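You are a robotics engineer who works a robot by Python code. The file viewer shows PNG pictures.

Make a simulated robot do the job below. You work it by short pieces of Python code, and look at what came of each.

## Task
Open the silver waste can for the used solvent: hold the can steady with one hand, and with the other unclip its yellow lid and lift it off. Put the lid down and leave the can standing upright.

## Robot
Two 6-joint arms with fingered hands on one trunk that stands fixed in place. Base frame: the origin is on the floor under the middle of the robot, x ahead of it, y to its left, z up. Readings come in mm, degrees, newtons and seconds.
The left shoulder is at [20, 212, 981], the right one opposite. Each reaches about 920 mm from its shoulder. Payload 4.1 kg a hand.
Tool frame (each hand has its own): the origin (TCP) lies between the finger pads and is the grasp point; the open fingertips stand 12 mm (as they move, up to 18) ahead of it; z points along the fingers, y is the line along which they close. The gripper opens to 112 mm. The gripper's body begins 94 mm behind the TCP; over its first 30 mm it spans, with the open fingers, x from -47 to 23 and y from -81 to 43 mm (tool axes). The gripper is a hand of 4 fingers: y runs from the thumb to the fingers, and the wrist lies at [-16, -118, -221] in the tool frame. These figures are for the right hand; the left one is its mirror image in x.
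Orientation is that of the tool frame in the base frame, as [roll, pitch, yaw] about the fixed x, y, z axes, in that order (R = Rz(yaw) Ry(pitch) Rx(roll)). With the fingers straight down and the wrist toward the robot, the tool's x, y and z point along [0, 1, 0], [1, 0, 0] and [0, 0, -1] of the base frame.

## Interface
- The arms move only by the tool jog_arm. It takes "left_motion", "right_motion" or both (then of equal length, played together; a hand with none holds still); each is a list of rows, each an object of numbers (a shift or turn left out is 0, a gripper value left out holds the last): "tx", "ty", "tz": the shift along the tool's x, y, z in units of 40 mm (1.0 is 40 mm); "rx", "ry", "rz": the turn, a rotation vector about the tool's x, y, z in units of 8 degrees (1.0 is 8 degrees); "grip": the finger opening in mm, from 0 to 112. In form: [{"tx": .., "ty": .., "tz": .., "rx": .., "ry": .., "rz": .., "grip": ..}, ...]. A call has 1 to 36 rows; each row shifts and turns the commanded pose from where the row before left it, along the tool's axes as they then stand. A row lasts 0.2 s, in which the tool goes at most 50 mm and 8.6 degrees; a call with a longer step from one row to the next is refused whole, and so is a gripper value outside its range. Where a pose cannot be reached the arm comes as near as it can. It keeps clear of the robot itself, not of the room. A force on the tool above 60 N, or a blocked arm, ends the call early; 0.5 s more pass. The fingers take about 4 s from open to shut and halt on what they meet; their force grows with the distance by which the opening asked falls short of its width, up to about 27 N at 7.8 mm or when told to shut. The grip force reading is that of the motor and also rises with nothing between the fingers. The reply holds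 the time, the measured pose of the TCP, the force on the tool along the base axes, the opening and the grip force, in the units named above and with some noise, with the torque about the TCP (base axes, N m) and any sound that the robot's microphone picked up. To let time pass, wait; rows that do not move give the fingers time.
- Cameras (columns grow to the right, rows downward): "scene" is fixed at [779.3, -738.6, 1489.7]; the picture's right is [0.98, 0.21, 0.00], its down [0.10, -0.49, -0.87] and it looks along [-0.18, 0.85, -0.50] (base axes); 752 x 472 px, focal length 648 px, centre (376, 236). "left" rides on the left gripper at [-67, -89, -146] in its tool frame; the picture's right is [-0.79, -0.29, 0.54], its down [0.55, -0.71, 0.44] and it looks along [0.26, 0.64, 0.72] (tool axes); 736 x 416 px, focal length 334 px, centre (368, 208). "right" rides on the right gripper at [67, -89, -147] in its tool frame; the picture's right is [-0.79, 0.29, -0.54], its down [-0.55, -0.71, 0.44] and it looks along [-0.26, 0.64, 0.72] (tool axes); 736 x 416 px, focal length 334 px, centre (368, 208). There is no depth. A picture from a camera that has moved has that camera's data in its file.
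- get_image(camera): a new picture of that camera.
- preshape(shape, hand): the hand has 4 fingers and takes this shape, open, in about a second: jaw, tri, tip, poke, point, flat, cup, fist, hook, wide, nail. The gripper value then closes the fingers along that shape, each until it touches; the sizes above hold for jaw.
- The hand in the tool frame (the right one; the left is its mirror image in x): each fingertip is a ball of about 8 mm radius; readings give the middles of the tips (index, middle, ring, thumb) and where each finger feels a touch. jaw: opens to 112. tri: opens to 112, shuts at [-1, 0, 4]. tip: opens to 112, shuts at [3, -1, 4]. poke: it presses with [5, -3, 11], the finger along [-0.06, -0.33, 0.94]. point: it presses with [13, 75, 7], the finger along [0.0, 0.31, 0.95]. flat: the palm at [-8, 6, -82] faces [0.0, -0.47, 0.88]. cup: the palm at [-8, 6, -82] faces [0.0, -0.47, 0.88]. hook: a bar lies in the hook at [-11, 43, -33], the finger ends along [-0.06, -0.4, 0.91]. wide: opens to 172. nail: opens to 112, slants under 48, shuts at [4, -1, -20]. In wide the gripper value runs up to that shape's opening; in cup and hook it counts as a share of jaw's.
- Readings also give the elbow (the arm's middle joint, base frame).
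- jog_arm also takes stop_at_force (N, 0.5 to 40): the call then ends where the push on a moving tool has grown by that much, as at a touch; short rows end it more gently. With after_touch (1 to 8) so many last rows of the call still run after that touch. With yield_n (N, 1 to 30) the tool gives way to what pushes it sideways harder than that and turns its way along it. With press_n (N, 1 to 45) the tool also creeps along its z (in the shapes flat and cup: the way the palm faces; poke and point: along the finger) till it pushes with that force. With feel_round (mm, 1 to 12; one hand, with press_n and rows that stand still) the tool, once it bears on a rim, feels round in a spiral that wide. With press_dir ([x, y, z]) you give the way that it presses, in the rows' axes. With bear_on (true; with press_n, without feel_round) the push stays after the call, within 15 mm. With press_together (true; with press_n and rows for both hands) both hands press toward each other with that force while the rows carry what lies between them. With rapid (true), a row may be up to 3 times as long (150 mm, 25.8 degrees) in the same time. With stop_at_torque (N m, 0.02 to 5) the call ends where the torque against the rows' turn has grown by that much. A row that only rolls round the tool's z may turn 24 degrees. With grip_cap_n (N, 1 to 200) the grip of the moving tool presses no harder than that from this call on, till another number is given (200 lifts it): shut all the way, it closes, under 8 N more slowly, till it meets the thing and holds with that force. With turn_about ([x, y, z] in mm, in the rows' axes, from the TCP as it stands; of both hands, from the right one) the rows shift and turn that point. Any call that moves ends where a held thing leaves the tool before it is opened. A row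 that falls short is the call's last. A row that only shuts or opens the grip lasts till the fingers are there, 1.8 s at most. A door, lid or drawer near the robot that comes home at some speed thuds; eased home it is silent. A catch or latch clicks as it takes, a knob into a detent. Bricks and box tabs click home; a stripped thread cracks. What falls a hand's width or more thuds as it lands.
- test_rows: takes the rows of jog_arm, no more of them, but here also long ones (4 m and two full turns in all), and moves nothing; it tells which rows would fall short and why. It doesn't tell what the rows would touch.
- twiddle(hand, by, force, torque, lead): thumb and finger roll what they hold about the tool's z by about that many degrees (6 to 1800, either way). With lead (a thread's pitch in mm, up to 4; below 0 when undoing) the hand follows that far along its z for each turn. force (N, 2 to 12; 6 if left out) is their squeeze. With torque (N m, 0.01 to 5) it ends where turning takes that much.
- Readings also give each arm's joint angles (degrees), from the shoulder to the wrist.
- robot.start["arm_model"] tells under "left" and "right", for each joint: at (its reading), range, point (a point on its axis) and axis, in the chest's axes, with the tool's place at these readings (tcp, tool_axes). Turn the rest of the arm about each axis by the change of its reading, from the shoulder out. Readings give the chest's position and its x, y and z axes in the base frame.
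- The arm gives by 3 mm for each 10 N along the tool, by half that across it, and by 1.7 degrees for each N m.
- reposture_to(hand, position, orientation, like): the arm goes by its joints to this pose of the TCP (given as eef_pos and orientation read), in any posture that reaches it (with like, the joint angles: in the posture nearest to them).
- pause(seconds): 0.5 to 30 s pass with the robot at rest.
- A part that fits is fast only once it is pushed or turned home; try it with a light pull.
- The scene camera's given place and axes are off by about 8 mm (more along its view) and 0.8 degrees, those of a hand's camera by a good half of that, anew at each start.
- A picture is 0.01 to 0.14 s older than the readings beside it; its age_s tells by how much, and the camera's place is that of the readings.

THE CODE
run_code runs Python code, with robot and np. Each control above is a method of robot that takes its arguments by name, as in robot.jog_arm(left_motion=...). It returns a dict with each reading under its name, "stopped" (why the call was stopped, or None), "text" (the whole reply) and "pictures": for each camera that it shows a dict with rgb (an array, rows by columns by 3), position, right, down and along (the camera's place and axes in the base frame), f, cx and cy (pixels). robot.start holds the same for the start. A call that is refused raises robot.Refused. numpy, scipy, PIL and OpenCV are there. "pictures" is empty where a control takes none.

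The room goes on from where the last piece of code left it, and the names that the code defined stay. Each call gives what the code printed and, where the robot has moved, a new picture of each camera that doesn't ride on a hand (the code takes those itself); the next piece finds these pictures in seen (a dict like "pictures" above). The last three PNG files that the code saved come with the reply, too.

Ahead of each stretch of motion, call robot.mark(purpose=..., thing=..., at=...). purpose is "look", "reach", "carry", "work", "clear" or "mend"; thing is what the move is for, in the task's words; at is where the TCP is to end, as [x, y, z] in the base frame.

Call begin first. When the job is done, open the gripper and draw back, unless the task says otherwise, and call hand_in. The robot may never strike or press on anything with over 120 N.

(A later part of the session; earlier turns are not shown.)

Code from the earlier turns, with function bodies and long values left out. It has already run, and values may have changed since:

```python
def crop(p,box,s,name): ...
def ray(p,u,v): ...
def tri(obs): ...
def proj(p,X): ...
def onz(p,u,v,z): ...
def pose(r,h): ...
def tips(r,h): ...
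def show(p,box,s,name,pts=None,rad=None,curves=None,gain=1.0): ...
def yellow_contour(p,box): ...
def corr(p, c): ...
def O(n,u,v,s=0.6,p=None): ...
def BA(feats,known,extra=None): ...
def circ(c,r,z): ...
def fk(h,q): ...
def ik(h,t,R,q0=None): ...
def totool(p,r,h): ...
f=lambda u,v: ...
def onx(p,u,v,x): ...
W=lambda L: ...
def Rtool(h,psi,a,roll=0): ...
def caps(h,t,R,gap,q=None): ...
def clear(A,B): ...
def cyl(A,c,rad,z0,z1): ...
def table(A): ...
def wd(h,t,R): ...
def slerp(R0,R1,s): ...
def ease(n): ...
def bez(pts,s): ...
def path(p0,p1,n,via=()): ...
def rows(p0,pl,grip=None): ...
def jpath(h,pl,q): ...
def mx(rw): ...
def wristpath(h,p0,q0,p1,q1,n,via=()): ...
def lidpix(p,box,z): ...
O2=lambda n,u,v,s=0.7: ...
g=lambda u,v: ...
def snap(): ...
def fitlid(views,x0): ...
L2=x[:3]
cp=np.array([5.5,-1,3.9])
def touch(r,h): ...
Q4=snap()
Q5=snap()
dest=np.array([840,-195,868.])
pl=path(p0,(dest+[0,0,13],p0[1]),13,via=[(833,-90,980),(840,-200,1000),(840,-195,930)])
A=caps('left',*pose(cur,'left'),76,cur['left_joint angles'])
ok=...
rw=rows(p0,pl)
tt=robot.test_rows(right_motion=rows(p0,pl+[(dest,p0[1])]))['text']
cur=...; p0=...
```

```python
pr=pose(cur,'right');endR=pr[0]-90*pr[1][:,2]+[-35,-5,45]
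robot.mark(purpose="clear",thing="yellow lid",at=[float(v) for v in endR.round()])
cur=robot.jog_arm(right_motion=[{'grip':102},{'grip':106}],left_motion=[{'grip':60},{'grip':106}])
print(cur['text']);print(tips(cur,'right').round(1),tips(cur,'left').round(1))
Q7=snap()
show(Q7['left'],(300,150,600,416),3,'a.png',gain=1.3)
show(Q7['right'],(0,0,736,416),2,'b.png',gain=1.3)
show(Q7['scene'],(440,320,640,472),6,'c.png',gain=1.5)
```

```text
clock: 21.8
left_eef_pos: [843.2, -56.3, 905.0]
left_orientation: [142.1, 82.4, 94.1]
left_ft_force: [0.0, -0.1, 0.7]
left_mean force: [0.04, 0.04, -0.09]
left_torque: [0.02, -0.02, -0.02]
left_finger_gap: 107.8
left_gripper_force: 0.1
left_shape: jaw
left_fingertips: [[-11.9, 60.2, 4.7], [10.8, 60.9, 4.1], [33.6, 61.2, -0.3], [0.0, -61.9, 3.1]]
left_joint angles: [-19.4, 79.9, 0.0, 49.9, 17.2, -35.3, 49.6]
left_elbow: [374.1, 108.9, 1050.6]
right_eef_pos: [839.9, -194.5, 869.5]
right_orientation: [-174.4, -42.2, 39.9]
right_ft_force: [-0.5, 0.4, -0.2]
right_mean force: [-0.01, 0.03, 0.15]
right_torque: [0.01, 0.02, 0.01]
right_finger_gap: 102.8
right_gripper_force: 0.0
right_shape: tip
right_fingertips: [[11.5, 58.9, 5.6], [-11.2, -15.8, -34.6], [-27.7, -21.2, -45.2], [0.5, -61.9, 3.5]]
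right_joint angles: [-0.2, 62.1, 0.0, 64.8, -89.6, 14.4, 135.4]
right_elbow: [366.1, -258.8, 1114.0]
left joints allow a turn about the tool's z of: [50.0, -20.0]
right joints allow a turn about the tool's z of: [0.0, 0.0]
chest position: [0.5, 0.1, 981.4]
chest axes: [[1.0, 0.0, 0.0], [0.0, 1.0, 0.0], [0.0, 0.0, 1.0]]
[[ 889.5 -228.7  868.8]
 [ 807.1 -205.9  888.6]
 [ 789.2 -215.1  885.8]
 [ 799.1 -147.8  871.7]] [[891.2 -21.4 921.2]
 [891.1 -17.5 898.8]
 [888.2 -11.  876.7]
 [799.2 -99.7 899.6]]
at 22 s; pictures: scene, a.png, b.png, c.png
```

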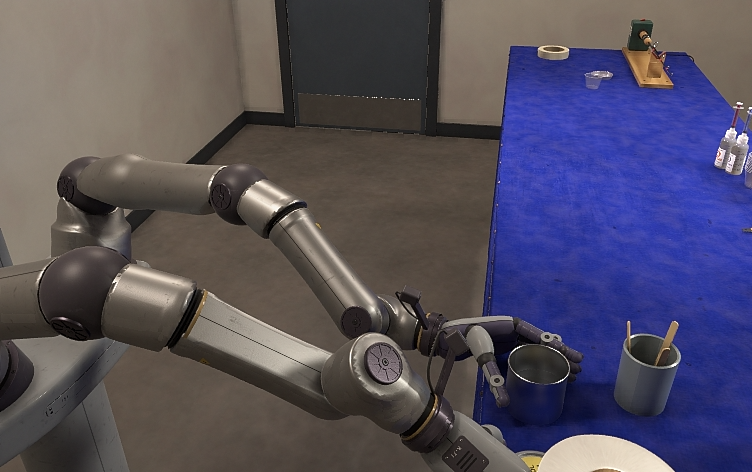

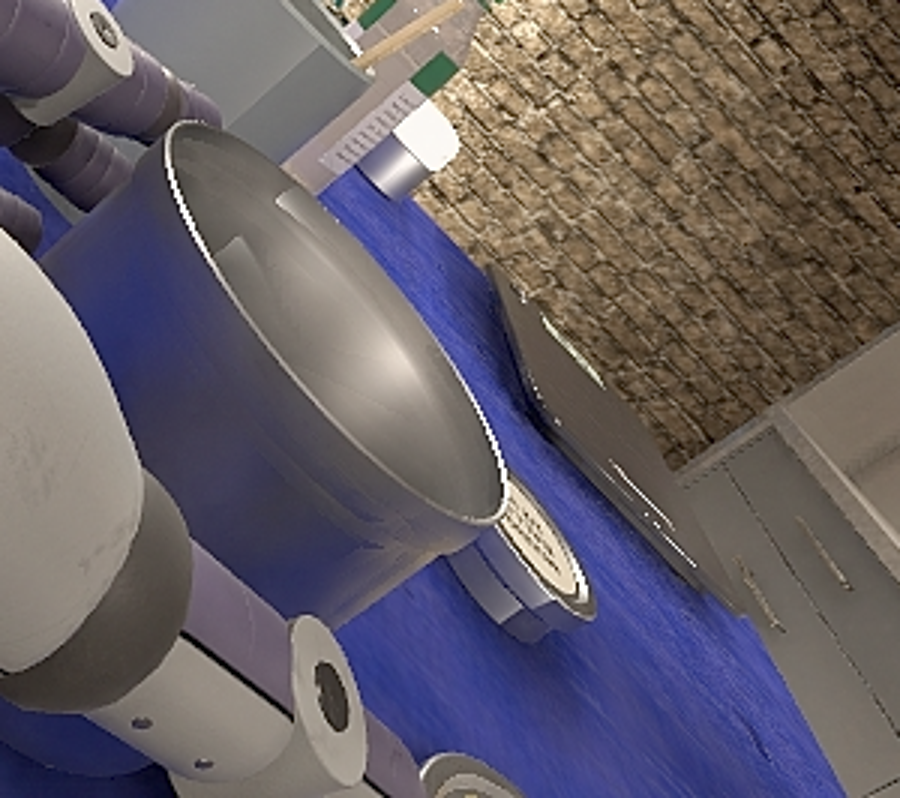

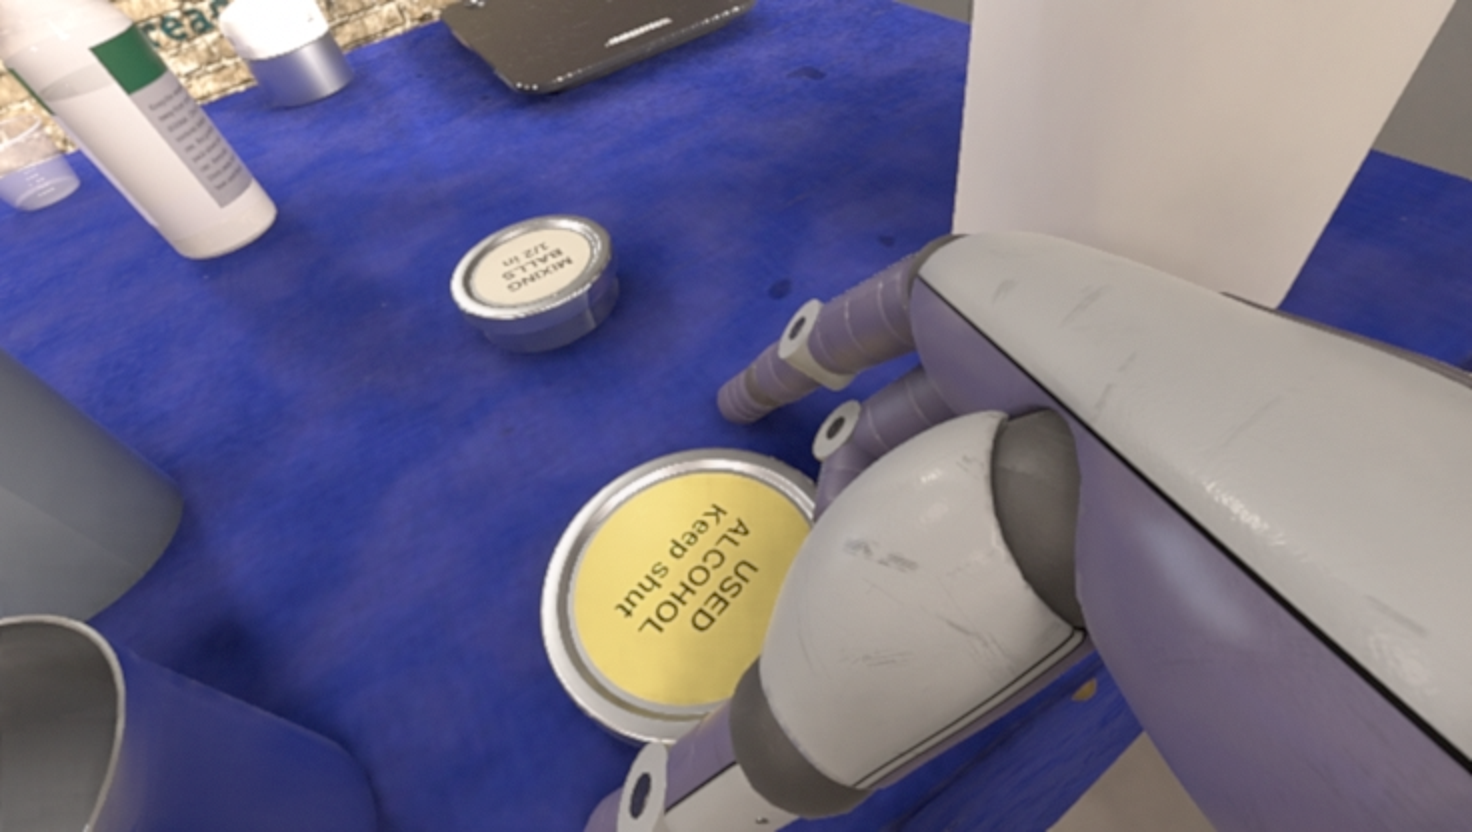

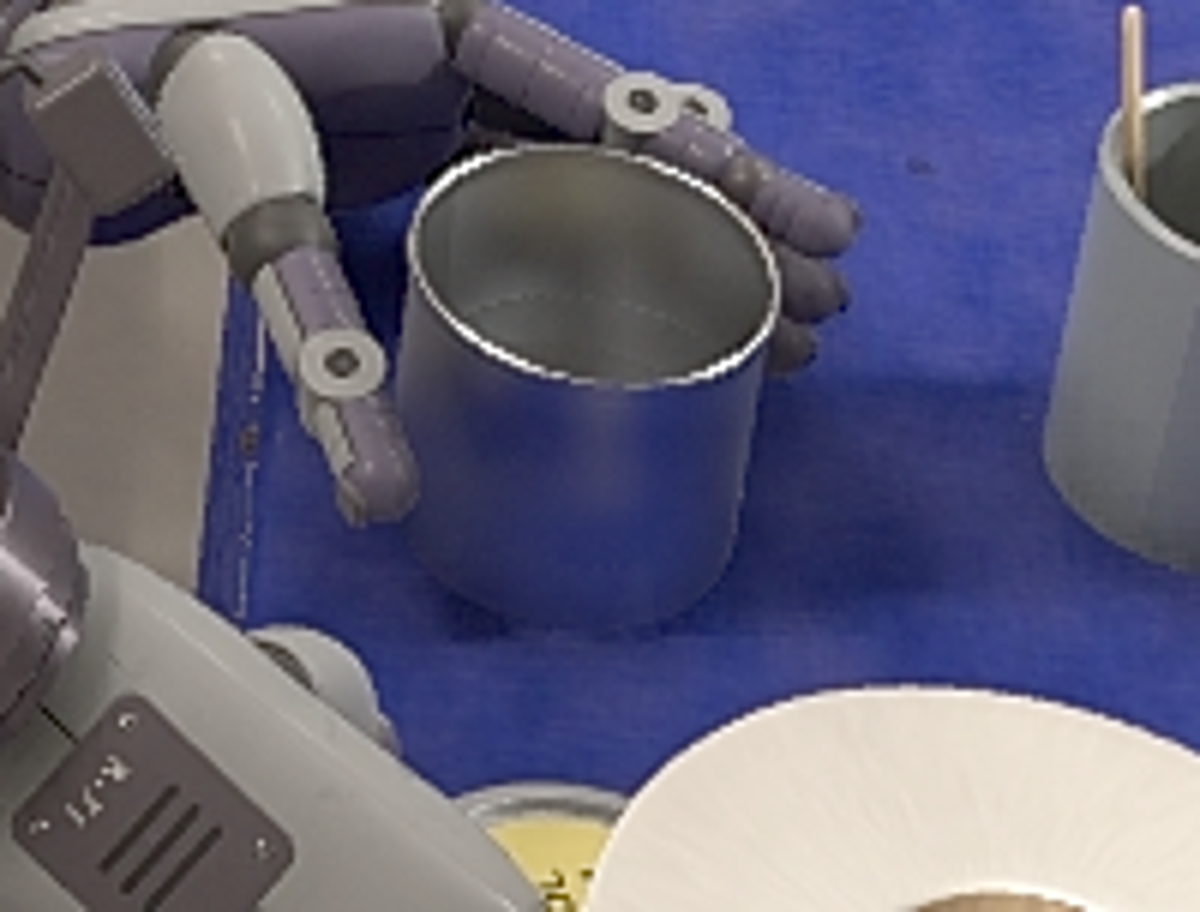

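```python
pr=pose(cur,'right');pL_=pose(cur,'left')
endR=pr[0]+[-100,-25,120];endL=pL_[0]-150*pL_[1][:,2]+[0,0,40]
plR=path(pr,(endR,pr[1]),9,via=[pr[0]+[-15,-8,60]])
plL=path(pL_,(endL,pL_[1]),9,via=[pL_[0]-80*pL_[1][:,2]-3*pL_[1][:,1]+[0,0,6]])
ok=True
for a,b in zip(plL,plR):
    A=caps('left',*a,106);B=caps('right',*b,104)
    c=(clear(A,B)[0],cyl(A,L2,39,860,935)[0],cyl(B,(844,-189),42,860,869)[0],cyl(B,(866,-375),62,860,1100)[0]);print(c);ok&=min(x[0] for x in c)>5
rl=rows(pL_,plL,112);rr=rows(pr,plR,112)
tt=robot.test_rows(left_motion=rl,right_motion=rr)['text'];print(tt)
if ok and 'every row is in reach' in tt:
    robot.mark(purpose="clear",thing="yellow lid and silver waste can",at=[float(v) for v in endR.round()])
    cur=robot.jog_arm(left_motion=rl,right_motion=rr);print(cur['text'])
    Q8=snap()
    show(Q8['left'],(0,0,736,416),2,'a.png',gain=1.2)
    show(Q8['right'],(0,0,736,416),2,'b.png',gain=1.2)
```

```text
((44.0, 't2', 't2'), (7.2, 't2'), (10.9, 't2'), (41.9, 'r1'))
((54.9, 't2', 't2'), (11.2, 't2'), (17.5, 'i2'), (43.1, 'r1'))
((71.1, 't2', 't2'), (20.8, 't2'), (29.1, 'i2'), (45.5, 'p2'))
((90.4, 't2', 't2'), (35.3, 't2'), (44.6, 'i2'), (49.8, 'm1'))
((110.8, 't2', 't2'), (52.5, 't2'), (61.9, 'i2'), (56.5, 'm1'))
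((130.5, 't2', 't2'), (70.1, 't2'), (79.5, 'i2'), (60.9, 'i1'))
((148.1, 't2', 't2'), (86.3, 't2'), (96.2, 'i2'), (64.3, 'i2'))
((162.1, 't2', 't2'), (99.7, 't2'), (110.5, 'i2'), (68.1, 'i2'))
((171.0, 't2', 't2'), (108.2, 't2'), (119.9, 'i2'), (71.5, 'i2'))
every row is in reach
left fingertips at the last pose, as now bent (base frame): [[790.0, 89.0, 976.0], [790.0, 94.0, 953.0], [787.0, 100.0, 931.0], [698.0, 11.0, 954.0]]
right fingertips at the last pose, as now bent (base frame): [[791.0, -254.0, 990.0], [708.0, -231.0, 1009.0], [691.0, -240.0, 1006.0], [700.0, -173.0, 992.0]]
clock: 24.1
left_eef_pos: [739.9, 56.2, 959.9]
left_orientation: [142.1, 82.4, 94.1]
left_ft_force: [0.4, 0.7, 0.9]
left_torque: [-0.01, 0.04, 0.01]
left_finger_gap: 112.0
left_gripper_force: 0.1
left_shape: jaw
left_fingertips: [[-11.7, 63.5, 3.8], [11.2, 64.2, 4.1], [33.1, 64.1, 0.0], [0.1, -64.6, 3.0]]
left_joint angles: [-14.2, 54.6, 0.0, 97.0, 5.6, -56.1, 60.1]
left_elbow: [333.4, 202.2, 1181.1]
right_eef_pos: [739.5, -219.0, 989.0]
right_orientation: [-174.3, -42.1, 39.7]
right_ft_force: [-0.1, 0.0, 0.3]
right_torque: [0.01, 0.02, 0.01]
right_finger_gap: 102.1
right_gripper_force: 0.1
right_shape: tip
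right_fingertips: [[12.1, 61.6, 4.2], [-11.2, -15.8, -34.6], [-27.7, -21.2, -45.2], [-0.4, -65.2, 2.5]]
right_joint angles: [-1.0, 36.4, 0.0, 93.4, -99.9, 15.3, 146.6]
right_elbow: [268.4, -302.2, 1245.4]
left joints allow a turn about the tool's z of: [270.0, -40.0]
right joints allow a turn about the tool's z of: [0.0, 0.0]
chest position: [0.4, 0.1, 981.4]
chest axes: [[1.0, 0.0, 0.0001], [0.0, 1.0, 0.0], [-0.0001, 0.0, 1.0]]
at 25 s; pictures: scene, a.png, b.png
```

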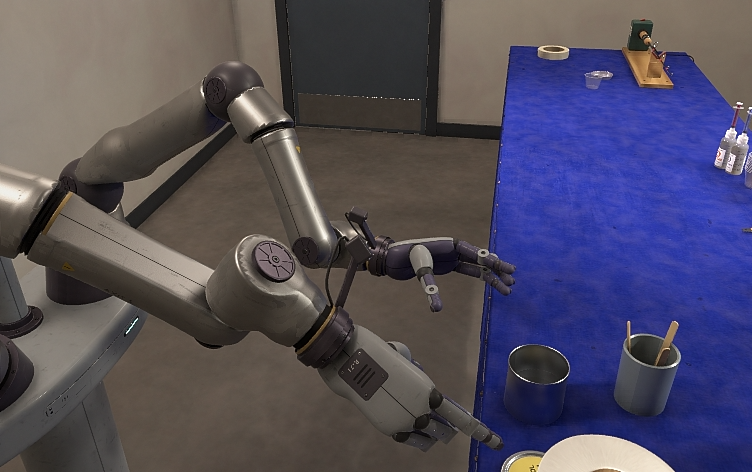

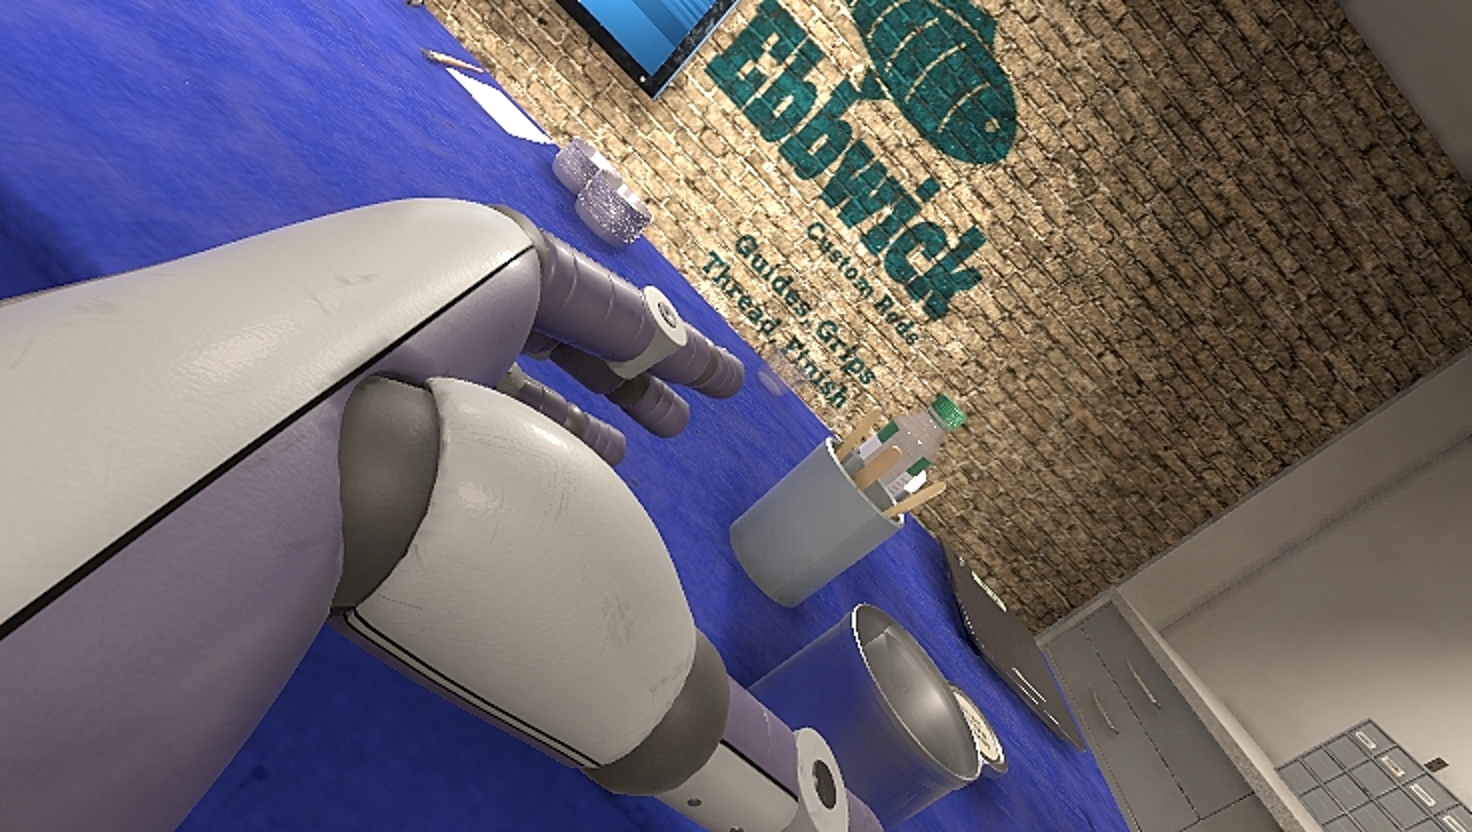

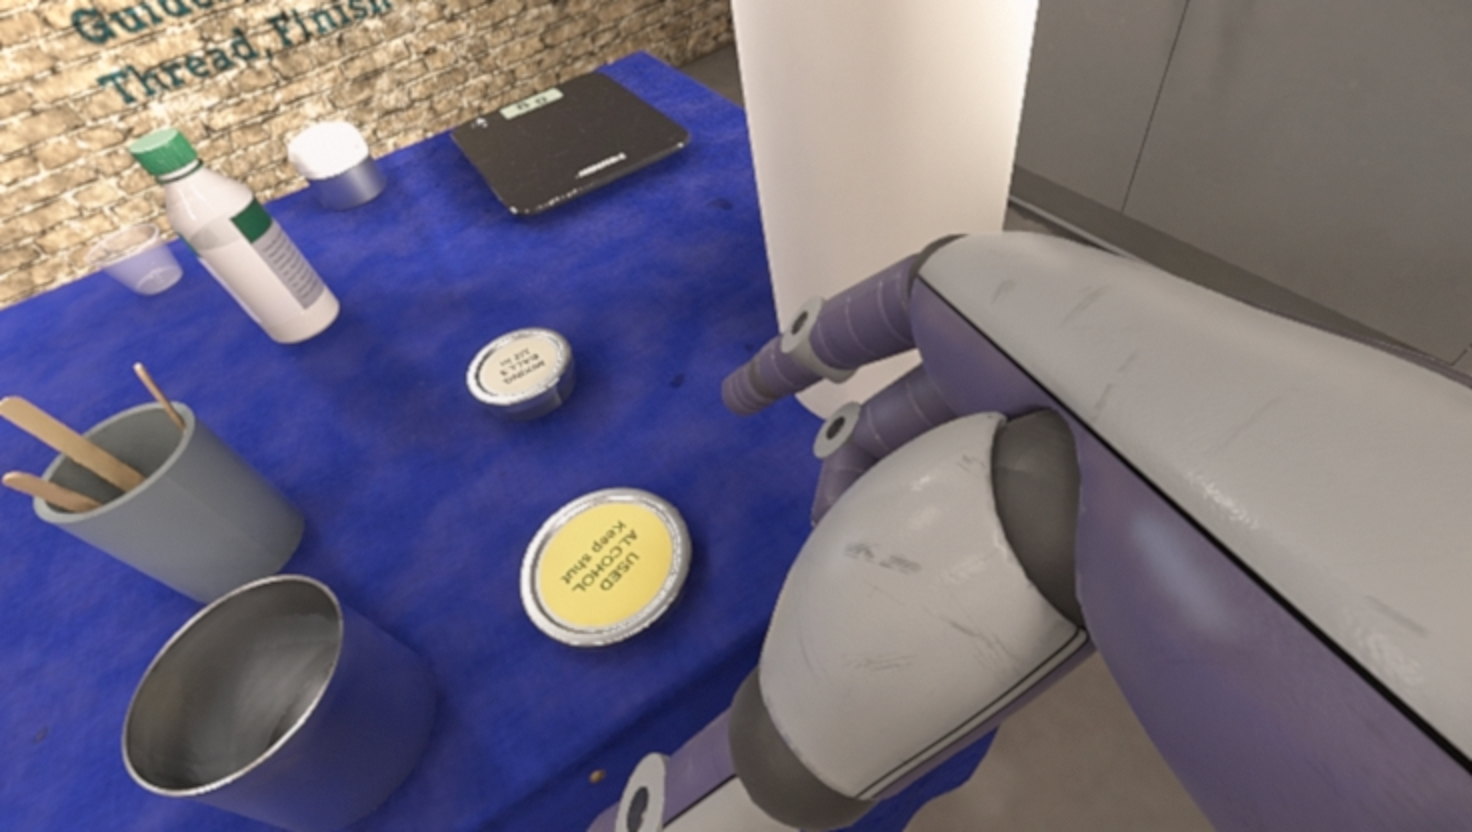

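Request:
hand_in()

```text
Handed in.
```

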